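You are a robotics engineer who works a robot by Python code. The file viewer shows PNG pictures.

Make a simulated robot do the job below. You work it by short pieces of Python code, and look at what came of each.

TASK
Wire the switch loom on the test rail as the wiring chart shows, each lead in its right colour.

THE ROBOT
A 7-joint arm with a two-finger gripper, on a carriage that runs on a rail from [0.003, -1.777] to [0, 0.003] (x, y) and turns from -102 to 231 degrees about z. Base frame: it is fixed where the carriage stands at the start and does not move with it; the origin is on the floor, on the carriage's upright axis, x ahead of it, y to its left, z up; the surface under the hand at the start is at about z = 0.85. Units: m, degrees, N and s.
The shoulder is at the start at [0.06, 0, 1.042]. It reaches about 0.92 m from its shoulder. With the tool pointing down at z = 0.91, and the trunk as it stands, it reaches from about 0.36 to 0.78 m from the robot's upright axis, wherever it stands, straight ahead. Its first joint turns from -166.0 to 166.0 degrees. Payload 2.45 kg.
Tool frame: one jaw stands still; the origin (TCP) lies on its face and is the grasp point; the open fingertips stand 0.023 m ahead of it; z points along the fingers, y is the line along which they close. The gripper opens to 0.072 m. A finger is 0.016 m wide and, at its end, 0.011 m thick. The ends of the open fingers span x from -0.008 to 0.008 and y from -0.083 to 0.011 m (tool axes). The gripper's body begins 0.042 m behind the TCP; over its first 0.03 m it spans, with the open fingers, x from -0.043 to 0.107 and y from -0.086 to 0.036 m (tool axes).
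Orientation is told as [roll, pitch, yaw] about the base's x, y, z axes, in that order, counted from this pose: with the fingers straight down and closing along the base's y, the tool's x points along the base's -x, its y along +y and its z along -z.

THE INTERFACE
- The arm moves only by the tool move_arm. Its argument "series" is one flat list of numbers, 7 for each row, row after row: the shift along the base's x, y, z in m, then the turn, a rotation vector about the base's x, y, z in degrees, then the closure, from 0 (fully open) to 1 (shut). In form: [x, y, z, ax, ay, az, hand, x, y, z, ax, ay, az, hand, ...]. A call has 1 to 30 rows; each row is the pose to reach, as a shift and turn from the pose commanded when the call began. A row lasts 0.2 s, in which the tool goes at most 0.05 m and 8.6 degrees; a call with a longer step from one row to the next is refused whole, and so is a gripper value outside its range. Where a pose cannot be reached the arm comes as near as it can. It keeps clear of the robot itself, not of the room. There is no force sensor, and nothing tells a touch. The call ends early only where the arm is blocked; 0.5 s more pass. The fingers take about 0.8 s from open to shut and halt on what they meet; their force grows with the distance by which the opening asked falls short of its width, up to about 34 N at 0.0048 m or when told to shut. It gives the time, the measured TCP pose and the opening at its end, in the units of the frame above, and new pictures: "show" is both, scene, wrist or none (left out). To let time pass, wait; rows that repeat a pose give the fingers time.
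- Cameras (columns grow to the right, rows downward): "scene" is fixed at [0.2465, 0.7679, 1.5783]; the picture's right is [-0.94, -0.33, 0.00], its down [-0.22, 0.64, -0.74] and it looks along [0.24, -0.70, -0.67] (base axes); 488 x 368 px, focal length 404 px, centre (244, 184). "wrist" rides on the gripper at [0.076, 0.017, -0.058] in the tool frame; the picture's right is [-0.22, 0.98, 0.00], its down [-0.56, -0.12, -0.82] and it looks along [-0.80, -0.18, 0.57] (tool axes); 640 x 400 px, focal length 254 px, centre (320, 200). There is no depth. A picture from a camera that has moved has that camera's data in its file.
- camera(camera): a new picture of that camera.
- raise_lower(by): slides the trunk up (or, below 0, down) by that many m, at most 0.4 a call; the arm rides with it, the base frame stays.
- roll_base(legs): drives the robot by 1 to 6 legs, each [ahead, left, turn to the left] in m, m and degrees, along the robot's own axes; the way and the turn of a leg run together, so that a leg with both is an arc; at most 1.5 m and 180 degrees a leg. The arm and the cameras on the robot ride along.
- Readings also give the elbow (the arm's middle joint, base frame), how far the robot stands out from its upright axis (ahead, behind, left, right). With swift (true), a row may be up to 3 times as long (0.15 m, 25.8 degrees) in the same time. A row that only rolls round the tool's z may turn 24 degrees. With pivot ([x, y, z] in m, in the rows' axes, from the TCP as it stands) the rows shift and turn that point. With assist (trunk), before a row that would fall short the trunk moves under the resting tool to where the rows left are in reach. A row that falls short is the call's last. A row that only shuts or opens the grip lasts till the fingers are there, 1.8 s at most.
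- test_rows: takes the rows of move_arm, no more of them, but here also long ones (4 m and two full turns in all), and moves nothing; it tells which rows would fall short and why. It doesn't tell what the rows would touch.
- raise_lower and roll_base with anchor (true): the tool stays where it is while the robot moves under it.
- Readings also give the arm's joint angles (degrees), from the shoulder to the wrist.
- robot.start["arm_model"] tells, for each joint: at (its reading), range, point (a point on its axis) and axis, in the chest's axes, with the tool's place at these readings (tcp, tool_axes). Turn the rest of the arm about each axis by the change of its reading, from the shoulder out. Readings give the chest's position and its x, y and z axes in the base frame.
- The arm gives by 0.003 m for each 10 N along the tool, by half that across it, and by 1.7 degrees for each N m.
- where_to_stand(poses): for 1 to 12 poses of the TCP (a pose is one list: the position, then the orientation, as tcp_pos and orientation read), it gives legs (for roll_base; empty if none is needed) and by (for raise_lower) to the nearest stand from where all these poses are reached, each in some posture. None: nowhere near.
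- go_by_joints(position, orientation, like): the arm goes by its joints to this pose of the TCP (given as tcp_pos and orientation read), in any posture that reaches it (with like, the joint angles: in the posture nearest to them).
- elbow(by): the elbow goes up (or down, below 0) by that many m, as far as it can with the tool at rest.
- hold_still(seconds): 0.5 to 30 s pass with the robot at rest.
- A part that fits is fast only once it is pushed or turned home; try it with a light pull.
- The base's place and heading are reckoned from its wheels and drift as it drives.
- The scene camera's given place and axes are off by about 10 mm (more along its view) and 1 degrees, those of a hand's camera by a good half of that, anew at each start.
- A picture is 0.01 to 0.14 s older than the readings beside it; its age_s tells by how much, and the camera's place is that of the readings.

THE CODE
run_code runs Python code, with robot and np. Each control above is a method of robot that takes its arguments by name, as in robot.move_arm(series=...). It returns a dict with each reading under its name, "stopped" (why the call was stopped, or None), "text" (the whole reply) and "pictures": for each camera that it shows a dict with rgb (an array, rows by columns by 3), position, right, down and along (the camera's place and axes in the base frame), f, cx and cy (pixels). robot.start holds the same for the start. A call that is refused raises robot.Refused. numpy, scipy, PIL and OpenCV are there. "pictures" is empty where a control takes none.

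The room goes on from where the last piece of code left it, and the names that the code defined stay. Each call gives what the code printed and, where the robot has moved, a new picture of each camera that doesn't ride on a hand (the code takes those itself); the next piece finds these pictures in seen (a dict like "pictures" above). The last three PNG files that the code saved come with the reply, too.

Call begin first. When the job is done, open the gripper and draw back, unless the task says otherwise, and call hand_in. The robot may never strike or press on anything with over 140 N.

Request:
begin()

```text
The code runs in /workdir/runs/start0.
t: 0.0
tcp_pos: [0.4059, -0.1625, 1.177]
orientation: [0.0, 0.1, 0.0]
grip_width: 0.072
joint angles: [26.7, 4.1, 1.8, 107.8, -23.1, 80.5, -47.9]
elbow: [0.123, -0.0273, 1.4446]
trunk travel left (down, up): [-0.525, 0.065]
robot x, y, heading: [0.0004, -0.0023, 0.1]
stands out: [0.471, 0.228, 0.227, 1.988]
chest position: [0.0004, -0.0005, 1.0414]
chest axes: [[1.0, 0.0, 0.0], [0.0, 1.0, 0.0], [0.0, 0.0, 1.0]]
at 0 s; pictures: scene
```

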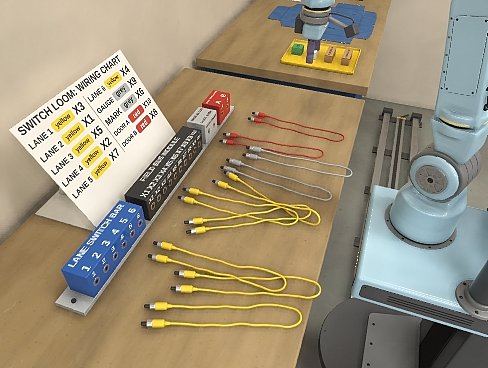

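```python
from PIL import Image
import cv2, json
print(robot.start.keys())
print({k:v for k,v in robot.start.items() if k not in('pictures',)})
s=robot.camera(camera='scene'); w=robot.camera(camera='wrist')
print(s['text']); print(w['text'])
p=s['pictures']['scene']; 
Image.fromarray(p['rgb']).resize((1464,1104),Image.LANCZOS).save('scene.png')
p=w['pictures']['wrist']; print({k:v for k,v in p.items() if k!='rgb'})
Image.fromarray(p['rgb']).resize((1280,800),Image.LANCZOS).save('wrist.png')
```

```text
dict_keys(['stopped', 'text', 't', 'tcp_pos', 'orientation', 'grip_width', 'joint angles', 'elbow', 'trunk travel left (down, up)', 'robot x, y, heading', 'stands out', 'chest position', 'chest axes', 'pictures', 'arm_model'])
{'stopped': None, 'text': 't: 0.0\ntcp_pos: [0.4059, -0.1625, 1.177]\norientation: [0.0, 0.1, 0.0]\ngrip_width: 0.072\njoint angles: [26.7, 4.1, 1.8, 107.8, -23.1, 80.5, -47.9]\nelbow: [0.123, -0.0273, 1.4446]\ntrunk travel left (down, up): [-0.525, 0.065]\nrobot x, y, heading: [0.0004, -0.0023, 0.1]\nstands out: [0.471, 0.228, 0.227, 1.988]\nchest position: [0.0004, -0.0005, 1.0414]\nchest axes: [[1.0, 0.0, 0.0], [0.0, 1.0, 0.0], [0.0, 0.0, 1.0]]', 't': 0.0, 'tcp_pos': [0.4059, -0.1625, 1.177], 'orientation': [0.0, 0.1, 0.0], 'grip_width': 0.072, 'joint angles': [26.7, 4.1, 1.8, 107.8, -23.1, 80.5, -47.9], 'elbow': [0.123, -0.0273, 1.4446], 'trunk travel left (down, up)': [-0.525, 0.065], 'robot x, y, heading': [0.0004, -0.0023, 0.1], 'stands out': [0.471, 0.228, 0.227, 1.988], 'chest position': [0.0004, -0.0005, 1.0414], 'chest axes': [[1.0, 0.0, 0.0], [0.0, 1.0, 0.0], [0.0, 0.0, 1.0]], 'arm_model': {'at': [26.74, 4.12, 1.78, 107.83, -23.1, 80.52, -47.87], 'range': [[-164.0, 164.0], [-84.0, 118.0], [-147.0, 147.0], [2.0, 147.0], [-164.0, 164.0], [-164.0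, 164.0], [-172.0, 172.0]], 'point': [[0.06, 0.0, -0.1684], [0.06, 0.0, 0.0], [0.0678, -0.0039, 0.1214], [0.1206, -0.0292, 0.4021], [0.2208, -0.0758, 0.3988], [0.4062, -0.162, 0.3165], [0.4062, -0.162, 0.2465]], 'axis': [[0.0, 0.0, -1.0], [0.45, 0.893, 0.0], [0.0641, -0.0323, 0.9974], [0.4221, 0.9065, 0.0022], [0.8412, -0.3908, -0.3736], [0.6422, 0.5808, -0.5002], [0.0, -0.0001, -1.0]], 'slides': [False, False, False, False, False, False, False], 'tcp': [0.4062, -0.162, 0.1349], 'tool_axes': [[-1.0, 0.0, 0.0], [0.0, 1.0, -0.0001], [0.0, -0.0001, -1.0]]}}
taken
taken
{'position': array([ 0.3297, -0.1481,  1.235 ]), 'right': array([2.170e-01, 9.761e-01, 4.000e-04]), 'down': array([ 0.5598, -0.1248,  0.8192]), 'along': array([ 0.7998, -0.1776, -0.5735]), 'f': 254.1, 'cx': 320.0, 'cy': 200.0, 'age_s': 0.026}
at 0 s; pictures: scene.png, wrist.png
```

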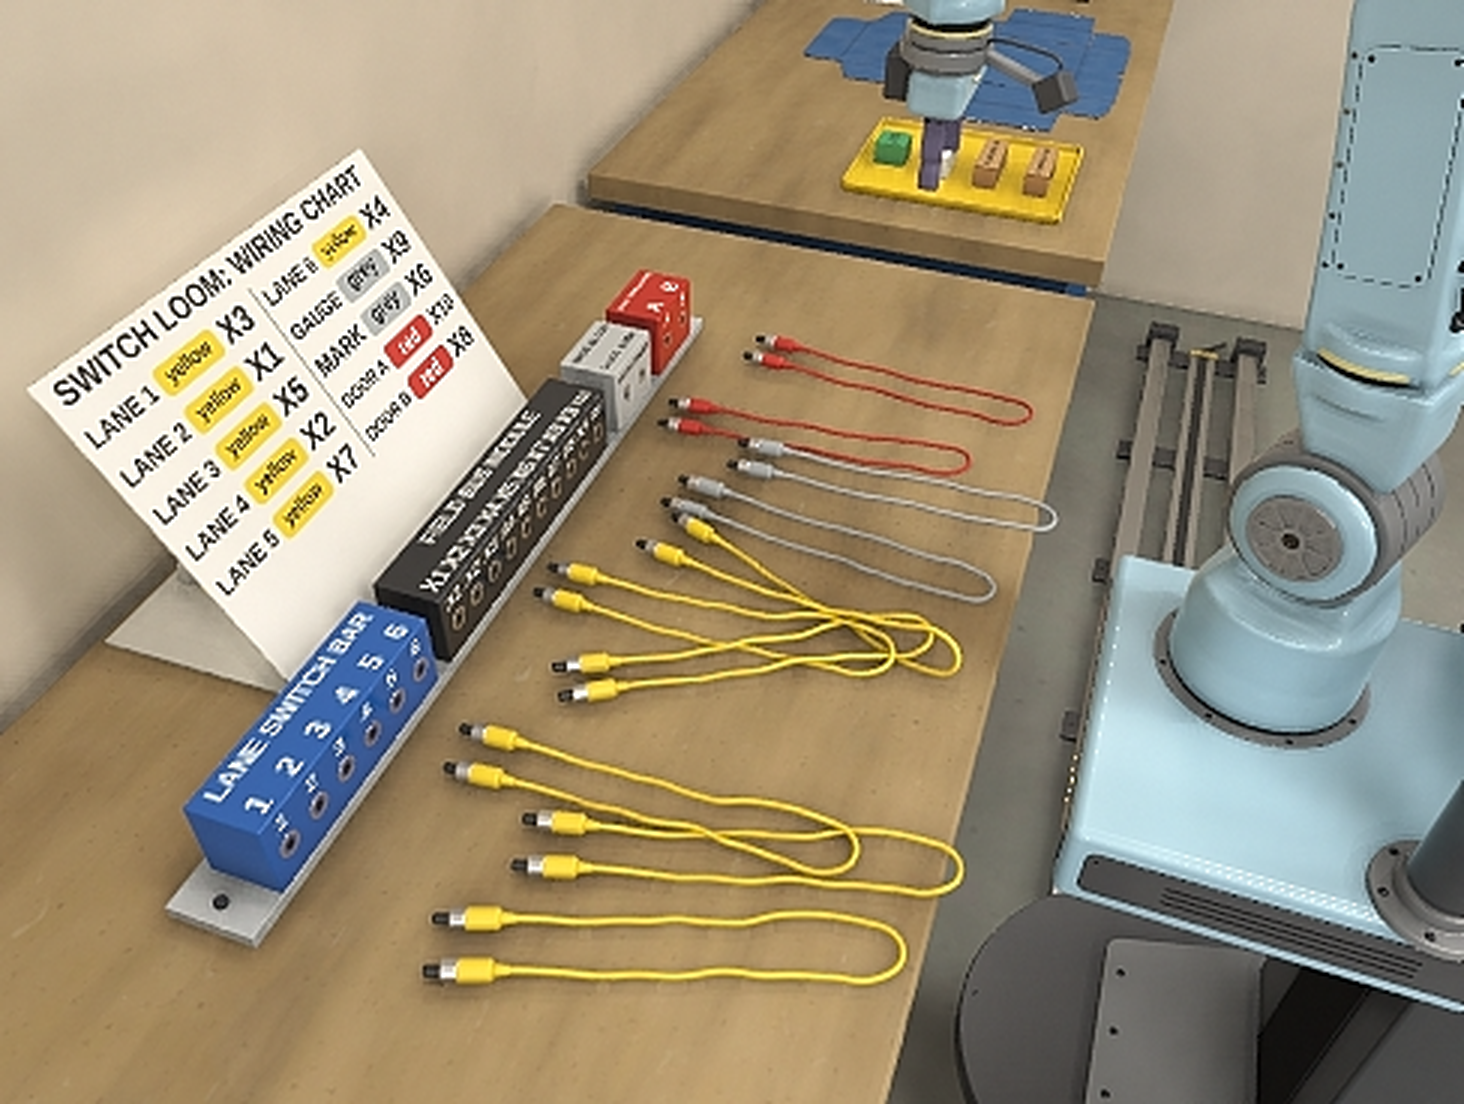

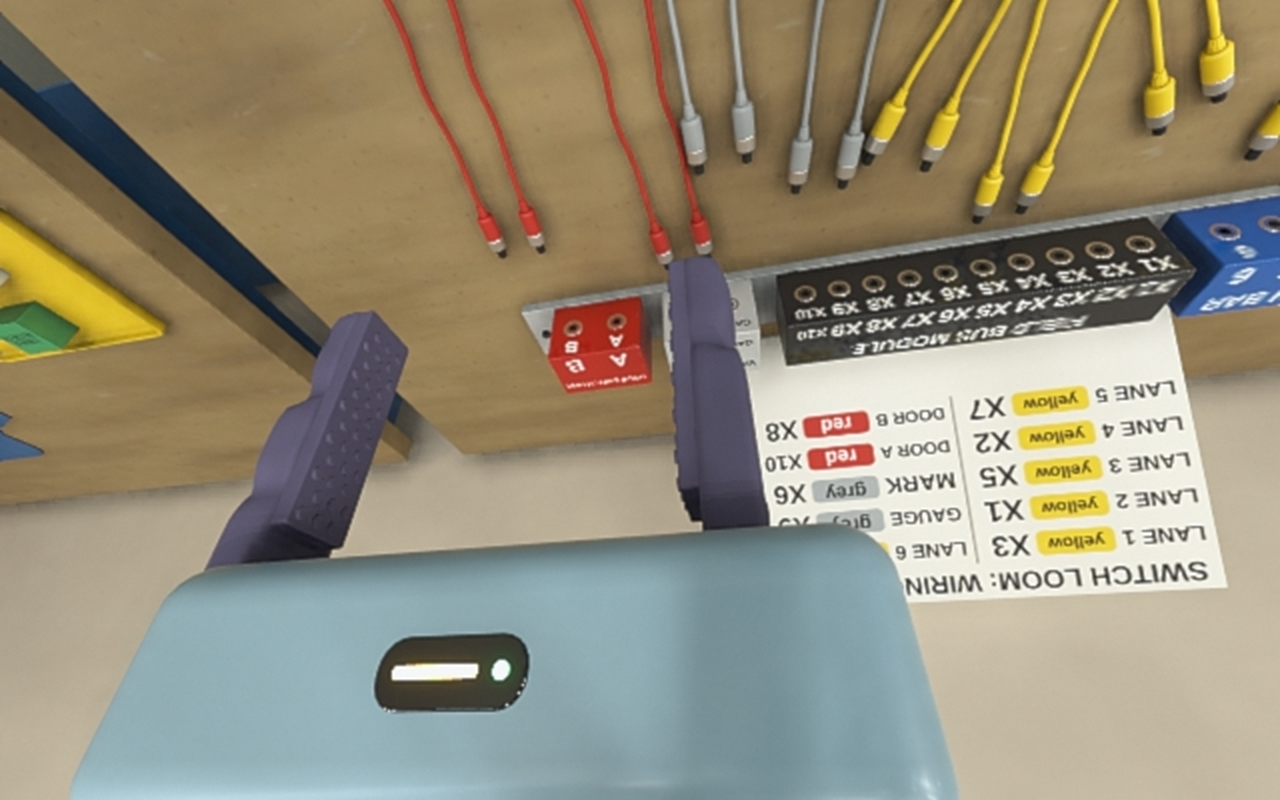

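```python
from scipy.spatial.transform import Rotation as Rot
import time
np.set_printoptions(precision=4,suppress=True,linewidth=150)
R0=np.diag([-1.,1,-1])
def Rof(o): return Rot.from_euler('xyz',o,degrees=True).as_matrix()@R0
def ray(p,u,v):
    d=p['along']+p['right']*(u-p['cx'])/p['f']+p['down']*(v-p['cy'])/p['f']
    return np.array(p['position']),d/np.linalg.norm(d)
def onz(p,u,v,z):
    o,d=ray(p,u,v); return o+d*(z-o[2])/d[2]
def proj(p,X):
    X=np.asarray(X)-p['position']; z=X@p['along']
    return np.stack([p['cx']+p['f']*(X@p['right'])/z,p['cy']+p['f']*(X@p['down'])/z],-1)
def tri(rs):
    A=np.zeros((3,3));b=np.zeros(3)
    for o,d in rs:
        M=np.eye(3)-np.outer(d,d);A+=M;b+=M@o
    X=np.linalg.solve(A,b)
    return X,[np.linalg.norm(np.cross(X-o,d)) for o,d in rs]
S0=s['pictures']['scene'];W0=w['pictures']['wrist']
for n,a,b in [('X1',(459,617),(1139,243)),('X10',(598,434),(805,293)),('B',(683,320),(573,328)),('A',(668,340),(617,321)),('L6',(421,667),(1225,231)),('redtip',(757,341),(503,254)),('ytip',(551,568),(978,218))]:
    print(n,tri([ray(S0,a[0]/3,a[1]/3),ray(W0,b[0]/2,b[1]/2)]))
for a in [(168,910),(258,945),(703,320),(425,972),(500,972),(905,950),(1055,518),(890,1100),(1095,300),(550,205),(108,642)]:
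    print(a,onz(S0,a[0]/3,a[1]/3,0.855))
```

```text
X1 (array([0.6791, 0.1957, 0.8869]), [np.float64(0.0032142491748846564), np.float64(0.0032142491748848)])
X10 (array([ 0.6764, -0.0699,  0.8841]), [np.float64(0.005260822114814963), np.float64(0.005260822114814946)])
B (array([ 0.6744, -0.2921,  0.8825]), [np.float64(0.00646150909226644), np.float64(0.006461509092266335)])
A (array([ 0.6739, -0.247 ,  0.8838]), [np.float64(0.005837295053136903), np.float64(0.0058372950531370114)])
L6 (array([0.6792, 0.2547, 0.8888]), [np.float64(0.0029690268224399426), np.float64(0.0029690268224400406)])
redtip (array([ 0.607 , -0.3437,  0.838 ]), [np.float64(0.006230851824324239), np.float64(0.0062308518243242)])
ytip (array([0.6571, 0.082 , 0.8474]), [np.float64(0.004003463740600674), np.float64(0.00400346374060062)])
(168, 910) [0.7459 0.4796 0.855 ]
(258, 945) [0.6737 0.4816 0.855 ]
(703, 320) [ 0.663  -0.3324  0.855 ]
(425, 972) [0.5611 0.4625 0.855 ]
(500, 972) [0.5156 0.4467 0.855 ]
(905, 950) [0.2736 0.3464 0.855 ]
(1055, 518) [ 0.2425 -0.1196  0.855 ]
(890, 1100) [0.2599 0.4441 0.855 ]
(1095, 300) [ 0.2535 -0.5201  0.855 ]
(550, 205) [ 0.9451 -0.5286  0.855 ]
(108, 642) [0.9527 0.2913 0.855 ]
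at 0 s; pictures: none, as the robot has not moved
```

```python
import pickle
class St: pass
st=St(); st.p=np.array([0.4059,-0.1625,1.177]); st.R=Rof([0,0,0]); st.g=0.0; st.last=robot.start
def W2G(wd): return float(np.clip(1-wd/0.072,0,1))
def rows_to(wps,step=0.04,astep=7.0):
    # wps: list of (pos,R,g[,step])
    rows=[];p=st.p.copy();R=st.R;g=st.g
    for wp in wps:
        p2=p if wp[0] is None else np.array(wp[0],float); R2=R if wp[1] is None else wp[1]; g2=g if wp[2] is None else wp[2]
        sp=wp[3] if len(wp)>3 else step
        rv=Rot.from_matrix(R2@R.T).as_rotvec()
        n=max(1,int(np.ceil(np.linalg.norm(p2-p)/sp-1e-9)),int(np.ceil(np.degrees(np.linalg.norm(rv))/astep)))
        for i in range(1,n+1):
            rows.append((p+(p2-p)*i/n,Rot.from_rotvec(rv*i/n).as_matrix()@R,g2))
        p,R,g=p2,R2,g2
    return rows
def ser(rows):
    out=[]
    for p,R,g in rows:
        out+=list(map(float,p-st.p))+list(map(float,Rot.from_matrix(R@st.R.T).as_rotvec(degrees=True)))+[float(g)]
    return out
def path(wps,step=0.04,astep=7.0,verbose=False):
    rows=rows_to(wps,step,astep)
    while rows:
        ch,rows=rows[:30],rows[30:]
        r=robot.move_arm(series=ser(ch)); st.last=r
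        st.p,st.R,st.g=ch[-1]
        if r['stopped']:
            print('STOPPED',r['text']); st.p=np.array(r['tcp_pos']); st.R=Rof(r['orientation']); raise RuntimeError('stopped')
    if verbose: print(r['text'])
    return r
def go(p=None,o=None,g=None,step=0.04,verbose=False):
    R=None if o is None else (o if np.shape(o)==(3,3) else Rof(o))
    return path([(p,R,g)],step,verbose=verbose)
shots=[]
def shot(name=None,scale=2):
    r=robot.camera(camera='wrist'); p=dict(r['pictures']['wrist'])
    p['tcp']=np.array(st.last['tcp_pos']);p['ori']=np.array(st.last['orientation']);p['cmd']=(st.p.copy(),st.R.copy());p['gw']=st.last['grip_width'];p['q']=st.last['joint angles']
    shots.append(p)
    if name: Image.fromarray(p['rgb']).rotate(180).resize((640*scale,400*scale),Image.LANCZOS).save(name)
    return p
r=go([0.52,-0.16,1.02],[0,0,0],verbose=True)
shot('a.png')
r=go([0.52,0.07,1.02],[0,0,0],verbose=True)
shot('b.png')
r=go([0.52,0.33,1.02],[0,0,0],verbose=True)
shot('c.png')
```

```text
t: 1.5
tcp_pos: [0.5219, -0.1583, 1.0187]
orientation: [0.0, 0.2, 0.0]
grip_width: 0.072
joint angles: [21.1, 27.3, 2.9, 104.0, -17.0, 57.1, -32.5]
elbow: [0.268, -0.0779, 1.3846]
joints allow a turn about the tool's z of: [330.0, -170.0]
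trunk travel left (down, up): [-0.525, 0.065]
robot x, y, heading: [0.0004, -0.0023, 0.1]
stands out: [0.584, 0.228, 0.227, 1.988]
chest position: [0.0001, -0.0005, 1.0414]
chest axes: [[1.0, 0.0, 0.0004], [0.0, 1.0, 0.0], [-0.0004, 0.0, 1.0]]
t: 3.2
tcp_pos: [0.521, 0.0699, 1.0205]
orientation: [-0.1, 0.1, 0.0]
grip_width: 0.072
joint angles: [-4.6, 24.6, 5.5, 108.5, -17.9, 54.9, -2.7]
elbow: [0.2602, 0.0198, 1.3952]
joints allow a turn about the tool's z of: [300.0, -200.0]
trunk travel left (down, up): [-0.525, 0.065]
robot x, y, heading: [0.0004, -0.0023, 0.1]
stands out: [0.578, 0.228, 0.226, 1.988]
chest position: [0.0003, -0.0008, 1.0414]
chest axes: [[1.0, -0.0001, 0.0001], [0.0001, 1.0, 0.0003], [-0.0001, -0.0003, 1.0]]
t: 5.1
tcp_pos: [0.5194, 0.3295, 1.0188]
orientation: [-0.1, 0.1, 0.0]
grip_width: 0.072
joint angles: [-31.5, 36.7, 6.7, 86.4, -23.2, 67.2, 21.1]
elbow: [0.2882, 0.1437, 1.3416]
joints allow a turn about the tool's z of: [260.0, -220.0]
trunk travel left (down, up): [-0.525, 0.065]
robot x, y, heading: [0.0004, -0.0023, 0.1]
stands out: [0.576, 0.228, 0.391, 1.988]
chest position: [0.0004, -0.0009, 1.0414]
chest axes: [[1.0, -0.0001, 0.0], [0.0001, 1.0, 0.0003], [0.0, -0.0003, 1.0]]
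at 5 s; pictures: scene, a.png, b.png, c.png
```

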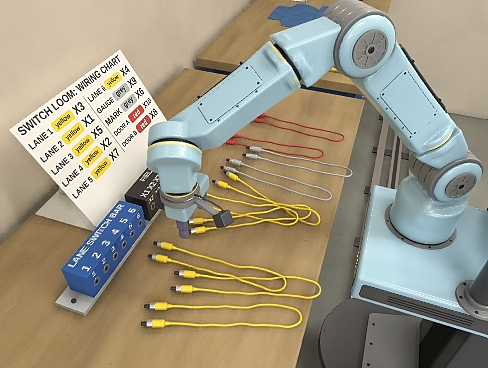

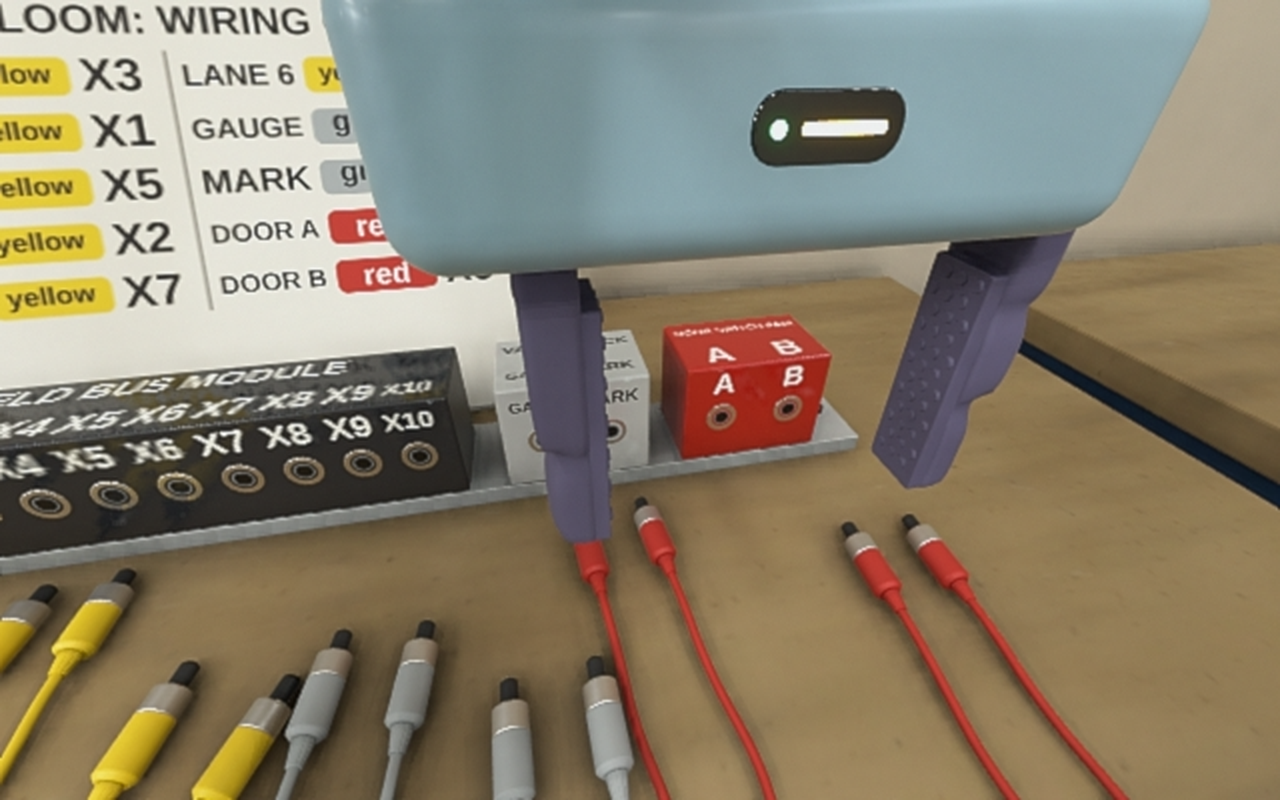

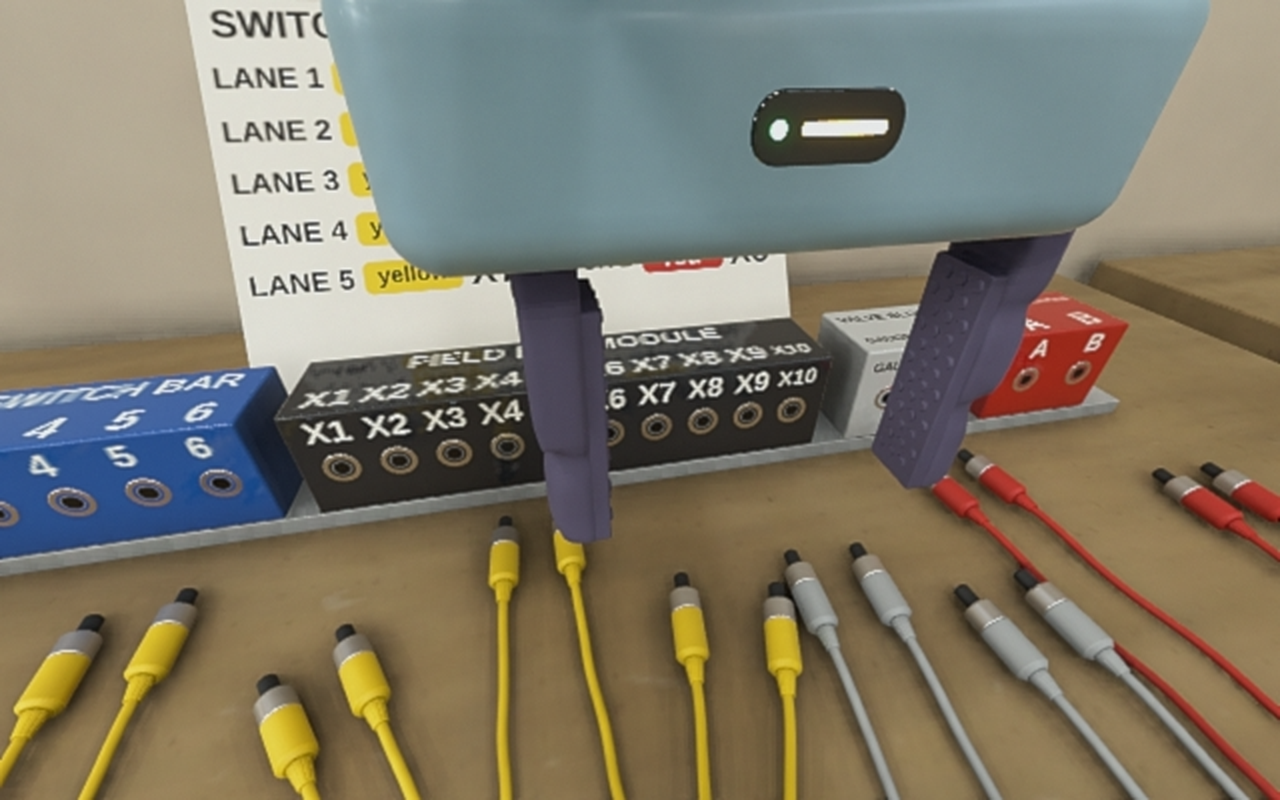

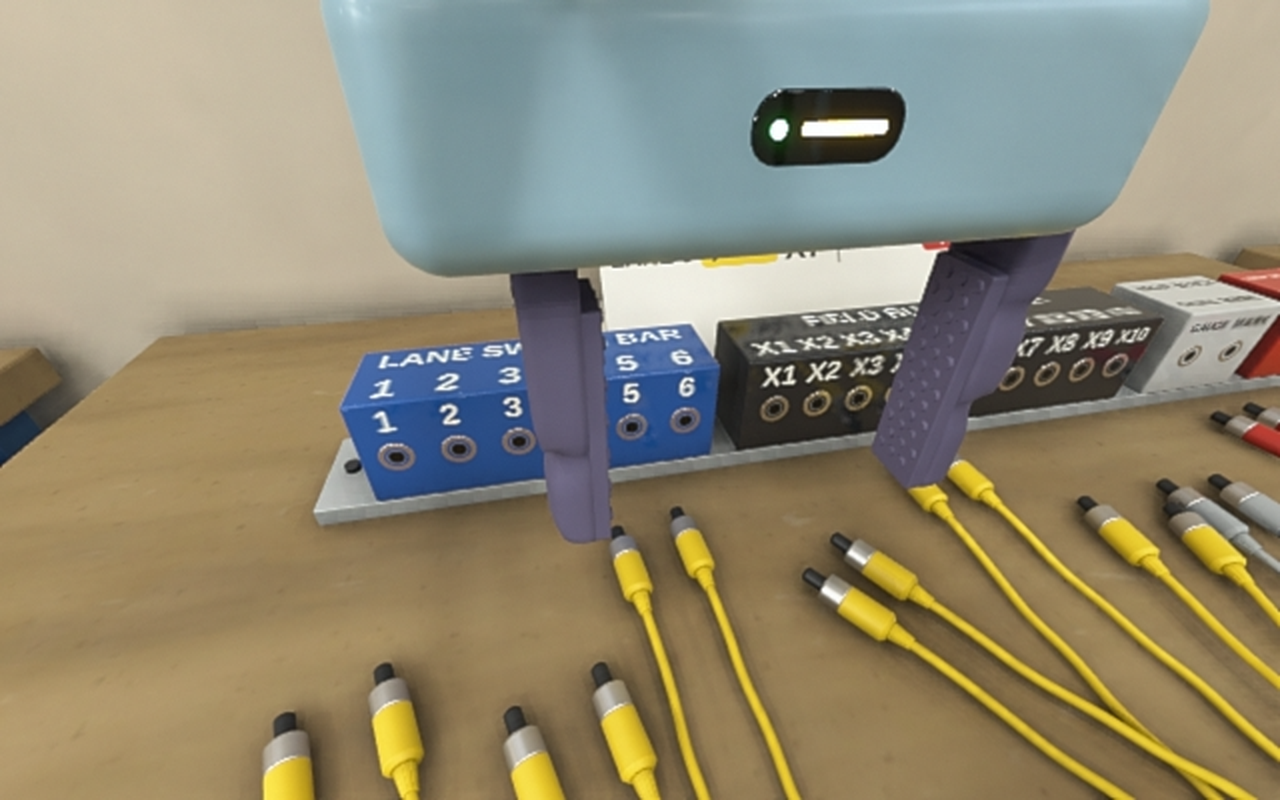

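```python
poses=[([0.58,0.38,0.96],[0,0,0]),([0.58,0.30,0.96],[0,0,30]),([0.58,0.30,0.98],[0,0,-30]),([0.58,0.2,0.95],[0,0,0]),([0.58,0.12,0.98],[20,0,0]),([0.58,0.12,0.98],[-20,0,0]),
([0.56,0.08,1.0],[0,20,0]),([0.60,0.05,0.96],[0,-15,0]),([0.58,0.03,0.96],[0,0,40]),([0.58,0.03,0.96],[0,0,-40]),([0.6,-0.03,0.94],[0,0,0]),([0.6,-0.12,0.94],[0,0,0]),([0.58,-0.2,0.97],[0,0,25]),([0.58,-0.2,0.97],[0,10,-25]),([0.6,-0.22,0.94],[0,0,0])]
for p,o in poses:
    r=go(p,o); a=np.array(r['tcp_pos']); 
    r=robot.hold_still(seconds=0.5); st.last=r
    print(p,o,(a-p)*1000,(np.array(r['tcp_pos'])-p)*1000,r['orientation'],r['chest position'])
    shot()
def sheet(ims,name,cols=3,scale=1):
    h,w=ims[0].shape[:2]; rows=(len(ims)+cols-1)//cols
    M=np.zeros((rows*h,cols*w,3),np.uint8)
    for i,im in enumerate(ims): M[i//cols*h:(i//cols+1)*h,i%cols*w:(i%cols+1)*w]=im
    Image.fromarray(M).resize((int(M.shape[1]*scale),int(M.shape[0]*scale)),Image.LANCZOS).save(name)
sheet([s['rgb'][::-1,::-1] for s in shots[3:12]],'a.png');sheet([s['rgb'][::-1,::-1] for s in shots[12:]],'b.png')
```

```text
[0.58, 0.38, 0.96] [0, 0, 0] [ 0.9 -0.2 -1.7] [ 0.9 -0.1 -1.7] [0.0, 0.1, 0.0] [0.0004, -0.0005, 1.0414]
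[0.58, 0.3, 0.96] [0, 0, 30] [0.2 2.3 0.2] [0.4 1.9 0.2] [0.2, -0.1, 29.9] [0.0004, -0.0005, 1.0414]
[0.58, 0.3, 0.98] [0, 0, -30] [ 0.6  0.6 -1.7] [ 0.4  0.3 -1.3] [0.1, 0.1, -30.1] [0.0004, -0.0005, 1.0412]
[0.58, 0.2, 0.95] [0, 0, 0] [-1.4  0.7 -0.6] [-1.   0.2 -0.5] [0.1, 0.1, -0.2] [0.0004, -0.0005, 1.0412]
[0.58, 0.12, 0.98] [20, 0, 0] [ 1.6 -0.5  0.3] [ 1.6 -0.4  0.1] [20.1, 0.0, -0.1] [0.0004, -0.0005, 1.0412]
[0.58, 0.12, 0.98] [-20, 0, 0] [1.4 1.3 0.7] [1.3 1.4 0.6] [-19.9, 0.1, -0.1] [0.0004, -0.0005, 1.0412]
[0.56, 0.08, 1.0] [0, 20, 0] [-0.3  1.   1.2] [-0.3  0.7  1.2] [0.2, 19.9, 0.0] [0.0004, -0.0005, 1.0412]
[0.6, 0.05, 0.96] [0, -15, 0] [ 0.4 -0.6 -1.1] [ 0.2 -0.3 -1. ] [0.1, -14.8, 0.2] [0.0004, -0.0005, 1.0412]
[0.58, 0.03, 0.96] [0, 0, 40] [0.8 1.  1.1] [1.  1.1 1.1] [0.1, -0.3, 40.2] [0.0004, -0.0005, 1.0412]
[0.58, 0.03, 0.96] [0, 0, -40] [-0.4 -0.1  0. ] [-0.4 -0.2  0. ] [0.3, 0.1, -39.8] [0.0004, -0.0005, 1.0413]
[0.6, -0.03, 0.94] [0, 0, 0] [ 0.3  0.1 -0.1] [ 0.1  0.4 -0.2] [-0.1, 0.0, 0.1] [0.0004, -0.0005, 1.0413]
[0.6, -0.12, 0.94] [0, 0, 0] [ 0.2 -0.3 -0.3] [ 0.1 -0.4 -0.2] [-0.1, 0.0, 0.1] [0.0004, -0.0005, 1.0413]
[0.58, -0.2, 0.97] [0, 0, 25] [-0.6  0.7 -1. ] [-0.7  0.4 -1.1] [-0.1, 0.1, 25.1] [0.0004, -0.0005, 1.0413]
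[0.58, -0.2, 0.97] [0, 10, -25] [2.  1.6 0.5] [1.8 1.4 0.5] [0.0, 10.2, -24.8] [0.0004, -0.0005, 1.0414]
[0.6, -0.22, 0.94] [0, 0, 0] [-0.8  1.6 -0.1] [-0.7  1.8  0.2] [-0.1, 0.3, -0.1] [0.0004, -0.0005, 1.0414]
at 36 s; pictures: scene, a.png, b.png
```

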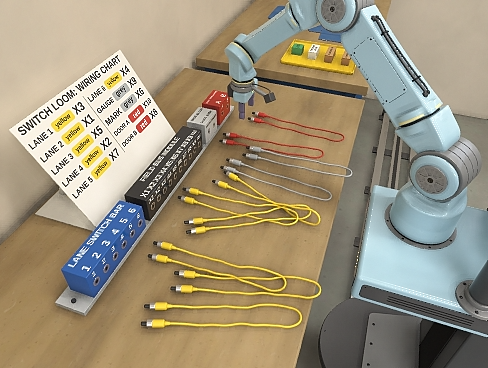

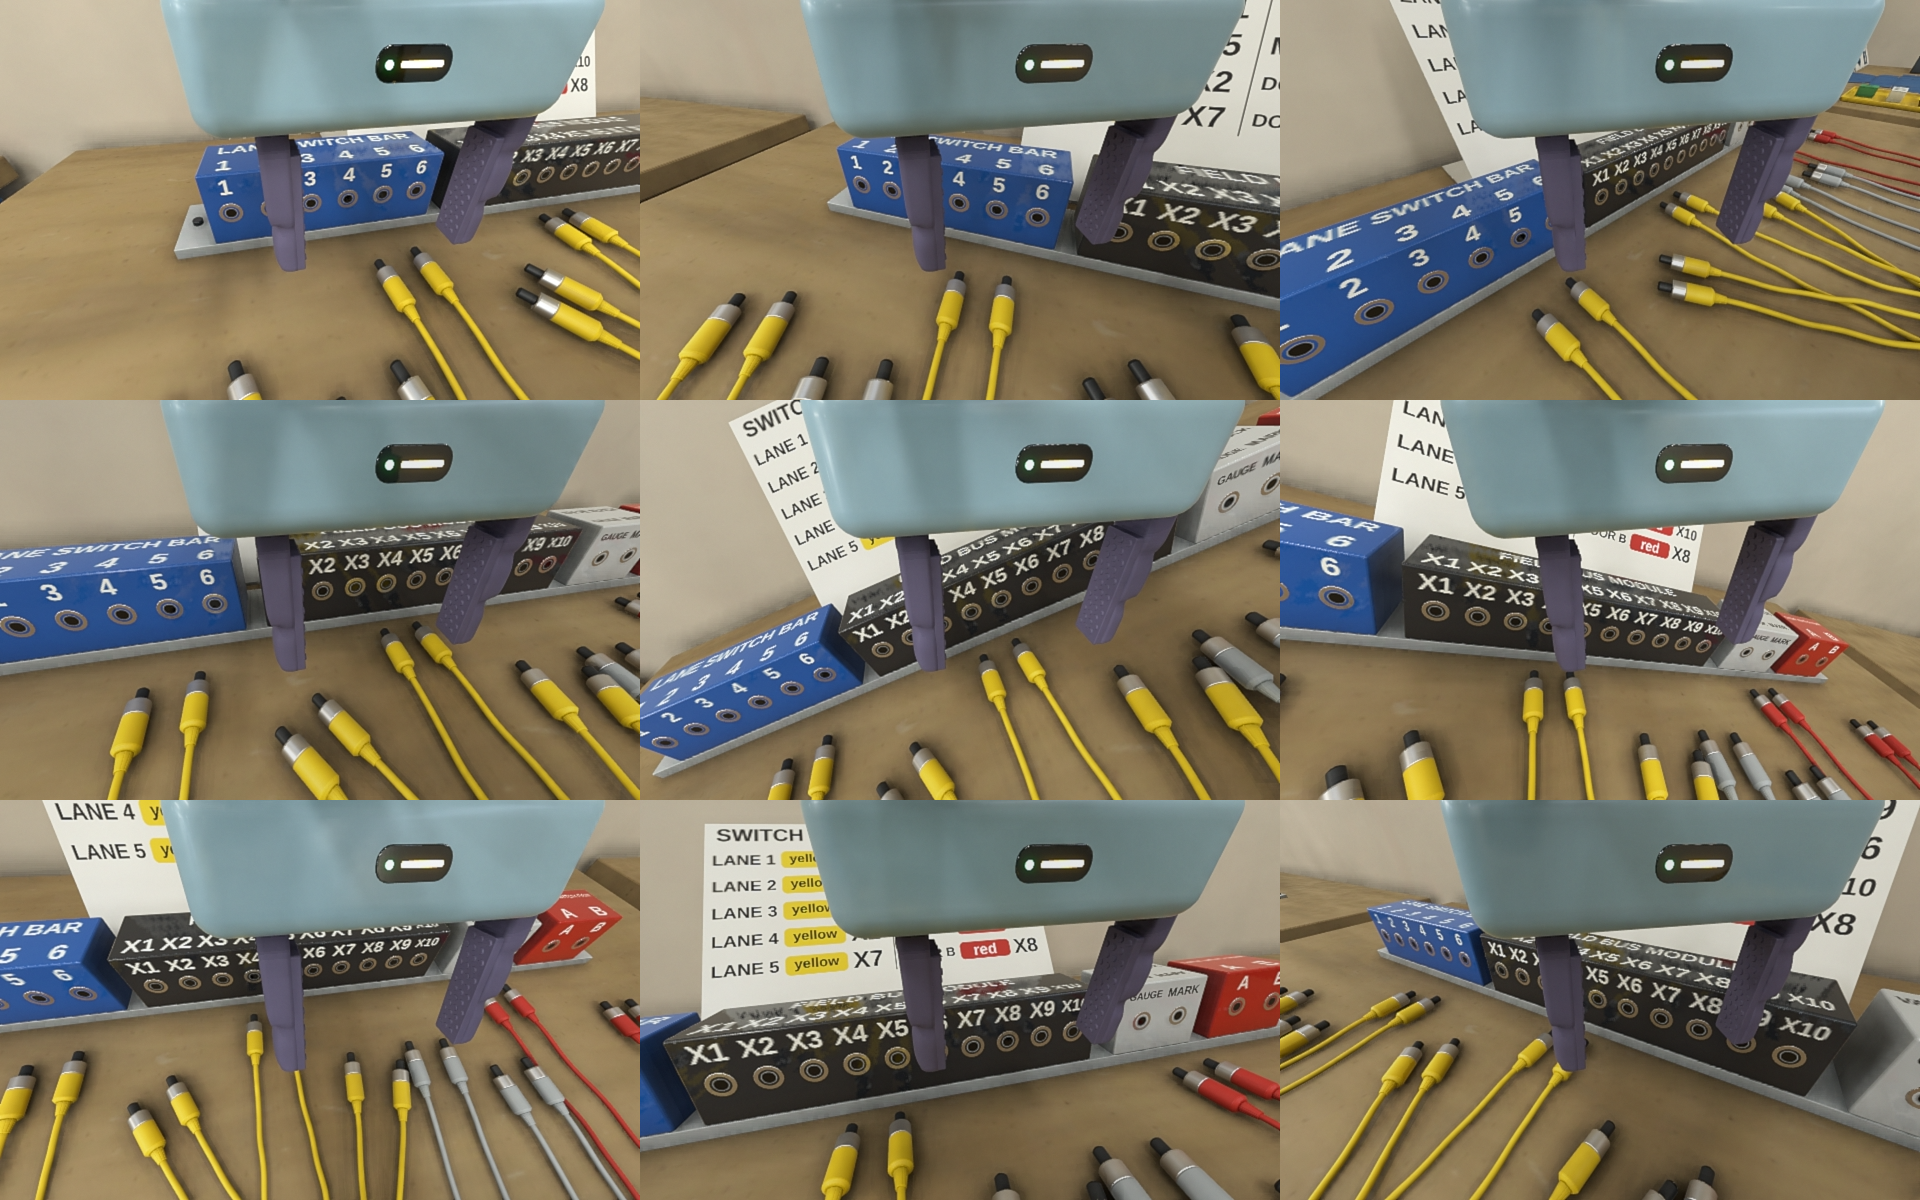

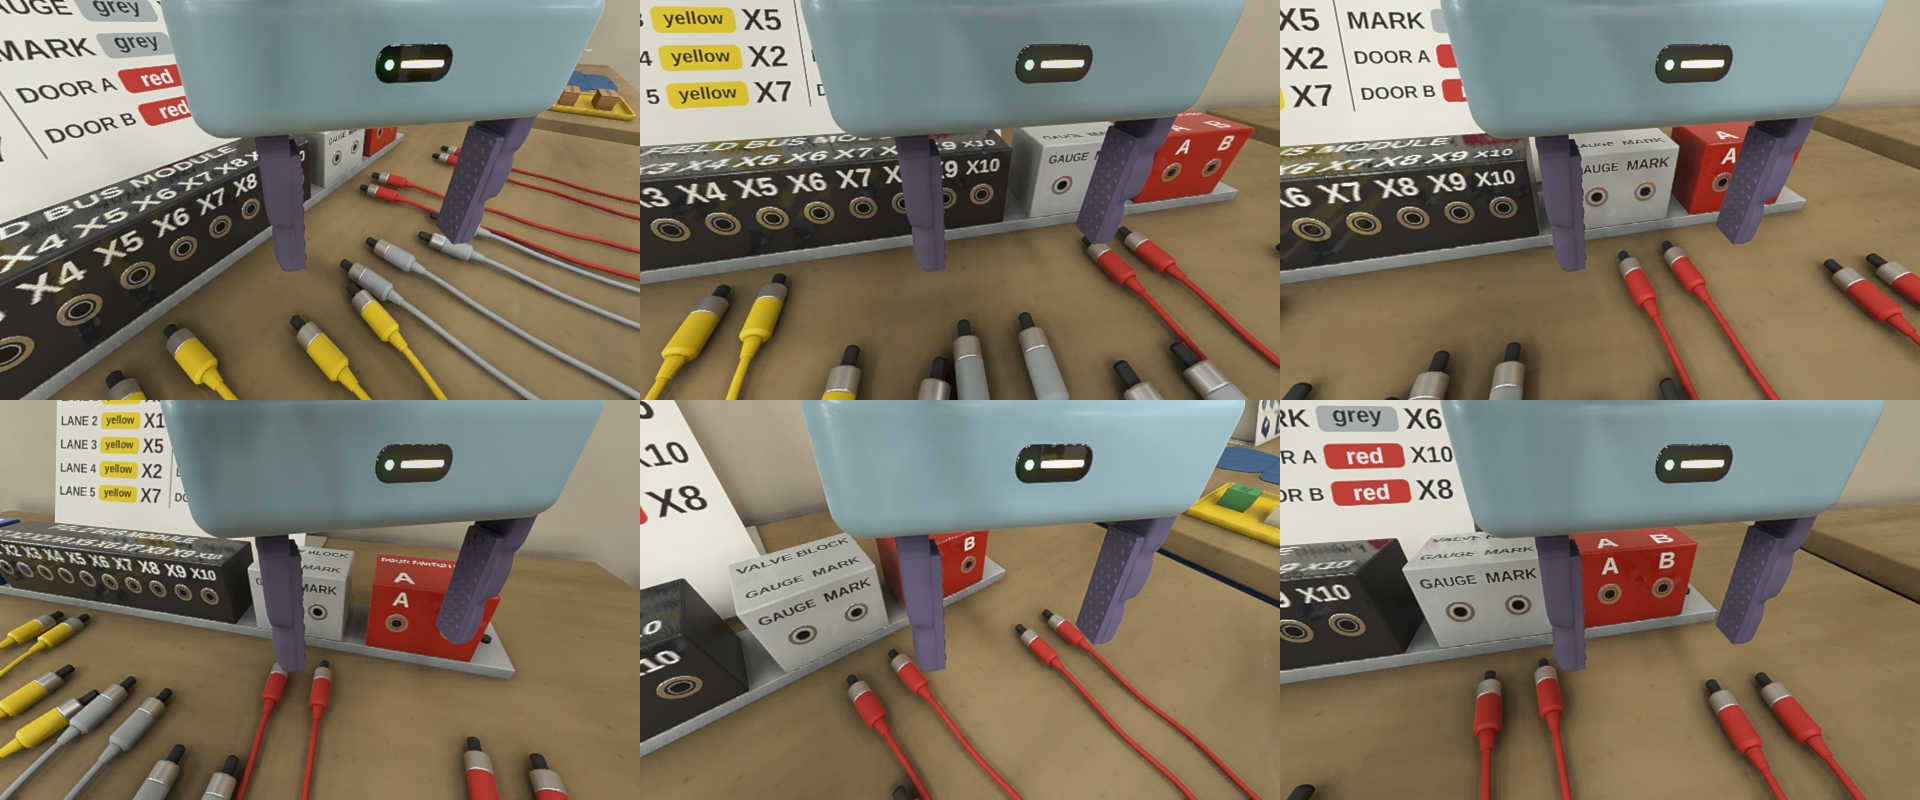

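```python
def rect(p,O,U,V,nu,nv,res):
    uu,vv=np.meshgrid(np.arange(nu),np.arange(nv))
    X=np.asarray(O)+uu[...,None]*res*np.asarray(U)+vv[...,None]*res*np.asarray(V)
    px=proj(p,X).astype(np.float32)
    px[((X-p['position'])@p['along'])<0.005]=-100
    return cv2.remap(p['rgb'],px[...,0]-0.5,px[...,1]-0.5,cv2.INTER_CUBIC)
ims=[rect(p,[0.678,0.48,0.925],[0,-1,0],[0,0,-1],1640,130,0.0005) for p in shots]
sheet(ims[:9],'a.png',1);sheet(ims[9:],'b.png',1)
for p in shots[:5]:
    R=Rof(p['ori']); print(R.T@(p['position']-p['tcp']),R.T@p['right'],R.T@p['down'],R.T@p['along'])
```

```text
[ 0.0758  0.0156 -0.0594] [-0.2158  0.9765  0.0003] [-0.5585 -0.1232 -0.8204] [-0.8009 -0.1772  0.5719]
[ 0.0759  0.0161 -0.0578] [-0.2178  0.976  -0.0011] [-0.5586 -0.1255 -0.82  ] [-0.8004 -0.178   0.5724]
[ 0.0768  0.0152 -0.0608] [-0.2179  0.976  -0.001 ] [-0.5594 -0.1257 -0.8194] [-0.7997 -0.178   0.5733]
[ 0.0762  0.017  -0.0584] [-0.2171  0.9762 -0.0013] [-0.5571 -0.1249 -0.8211] [-0.8015 -0.1776  0.5709]
[ 0.0773  0.0158 -0.0589] [-0.2153  0.9766  0.001 ] [-0.5593 -0.1224 -0.8198] [-0.8005 -0.1771  0.5726]
at 36 s; pictures: a.png, b.png
```

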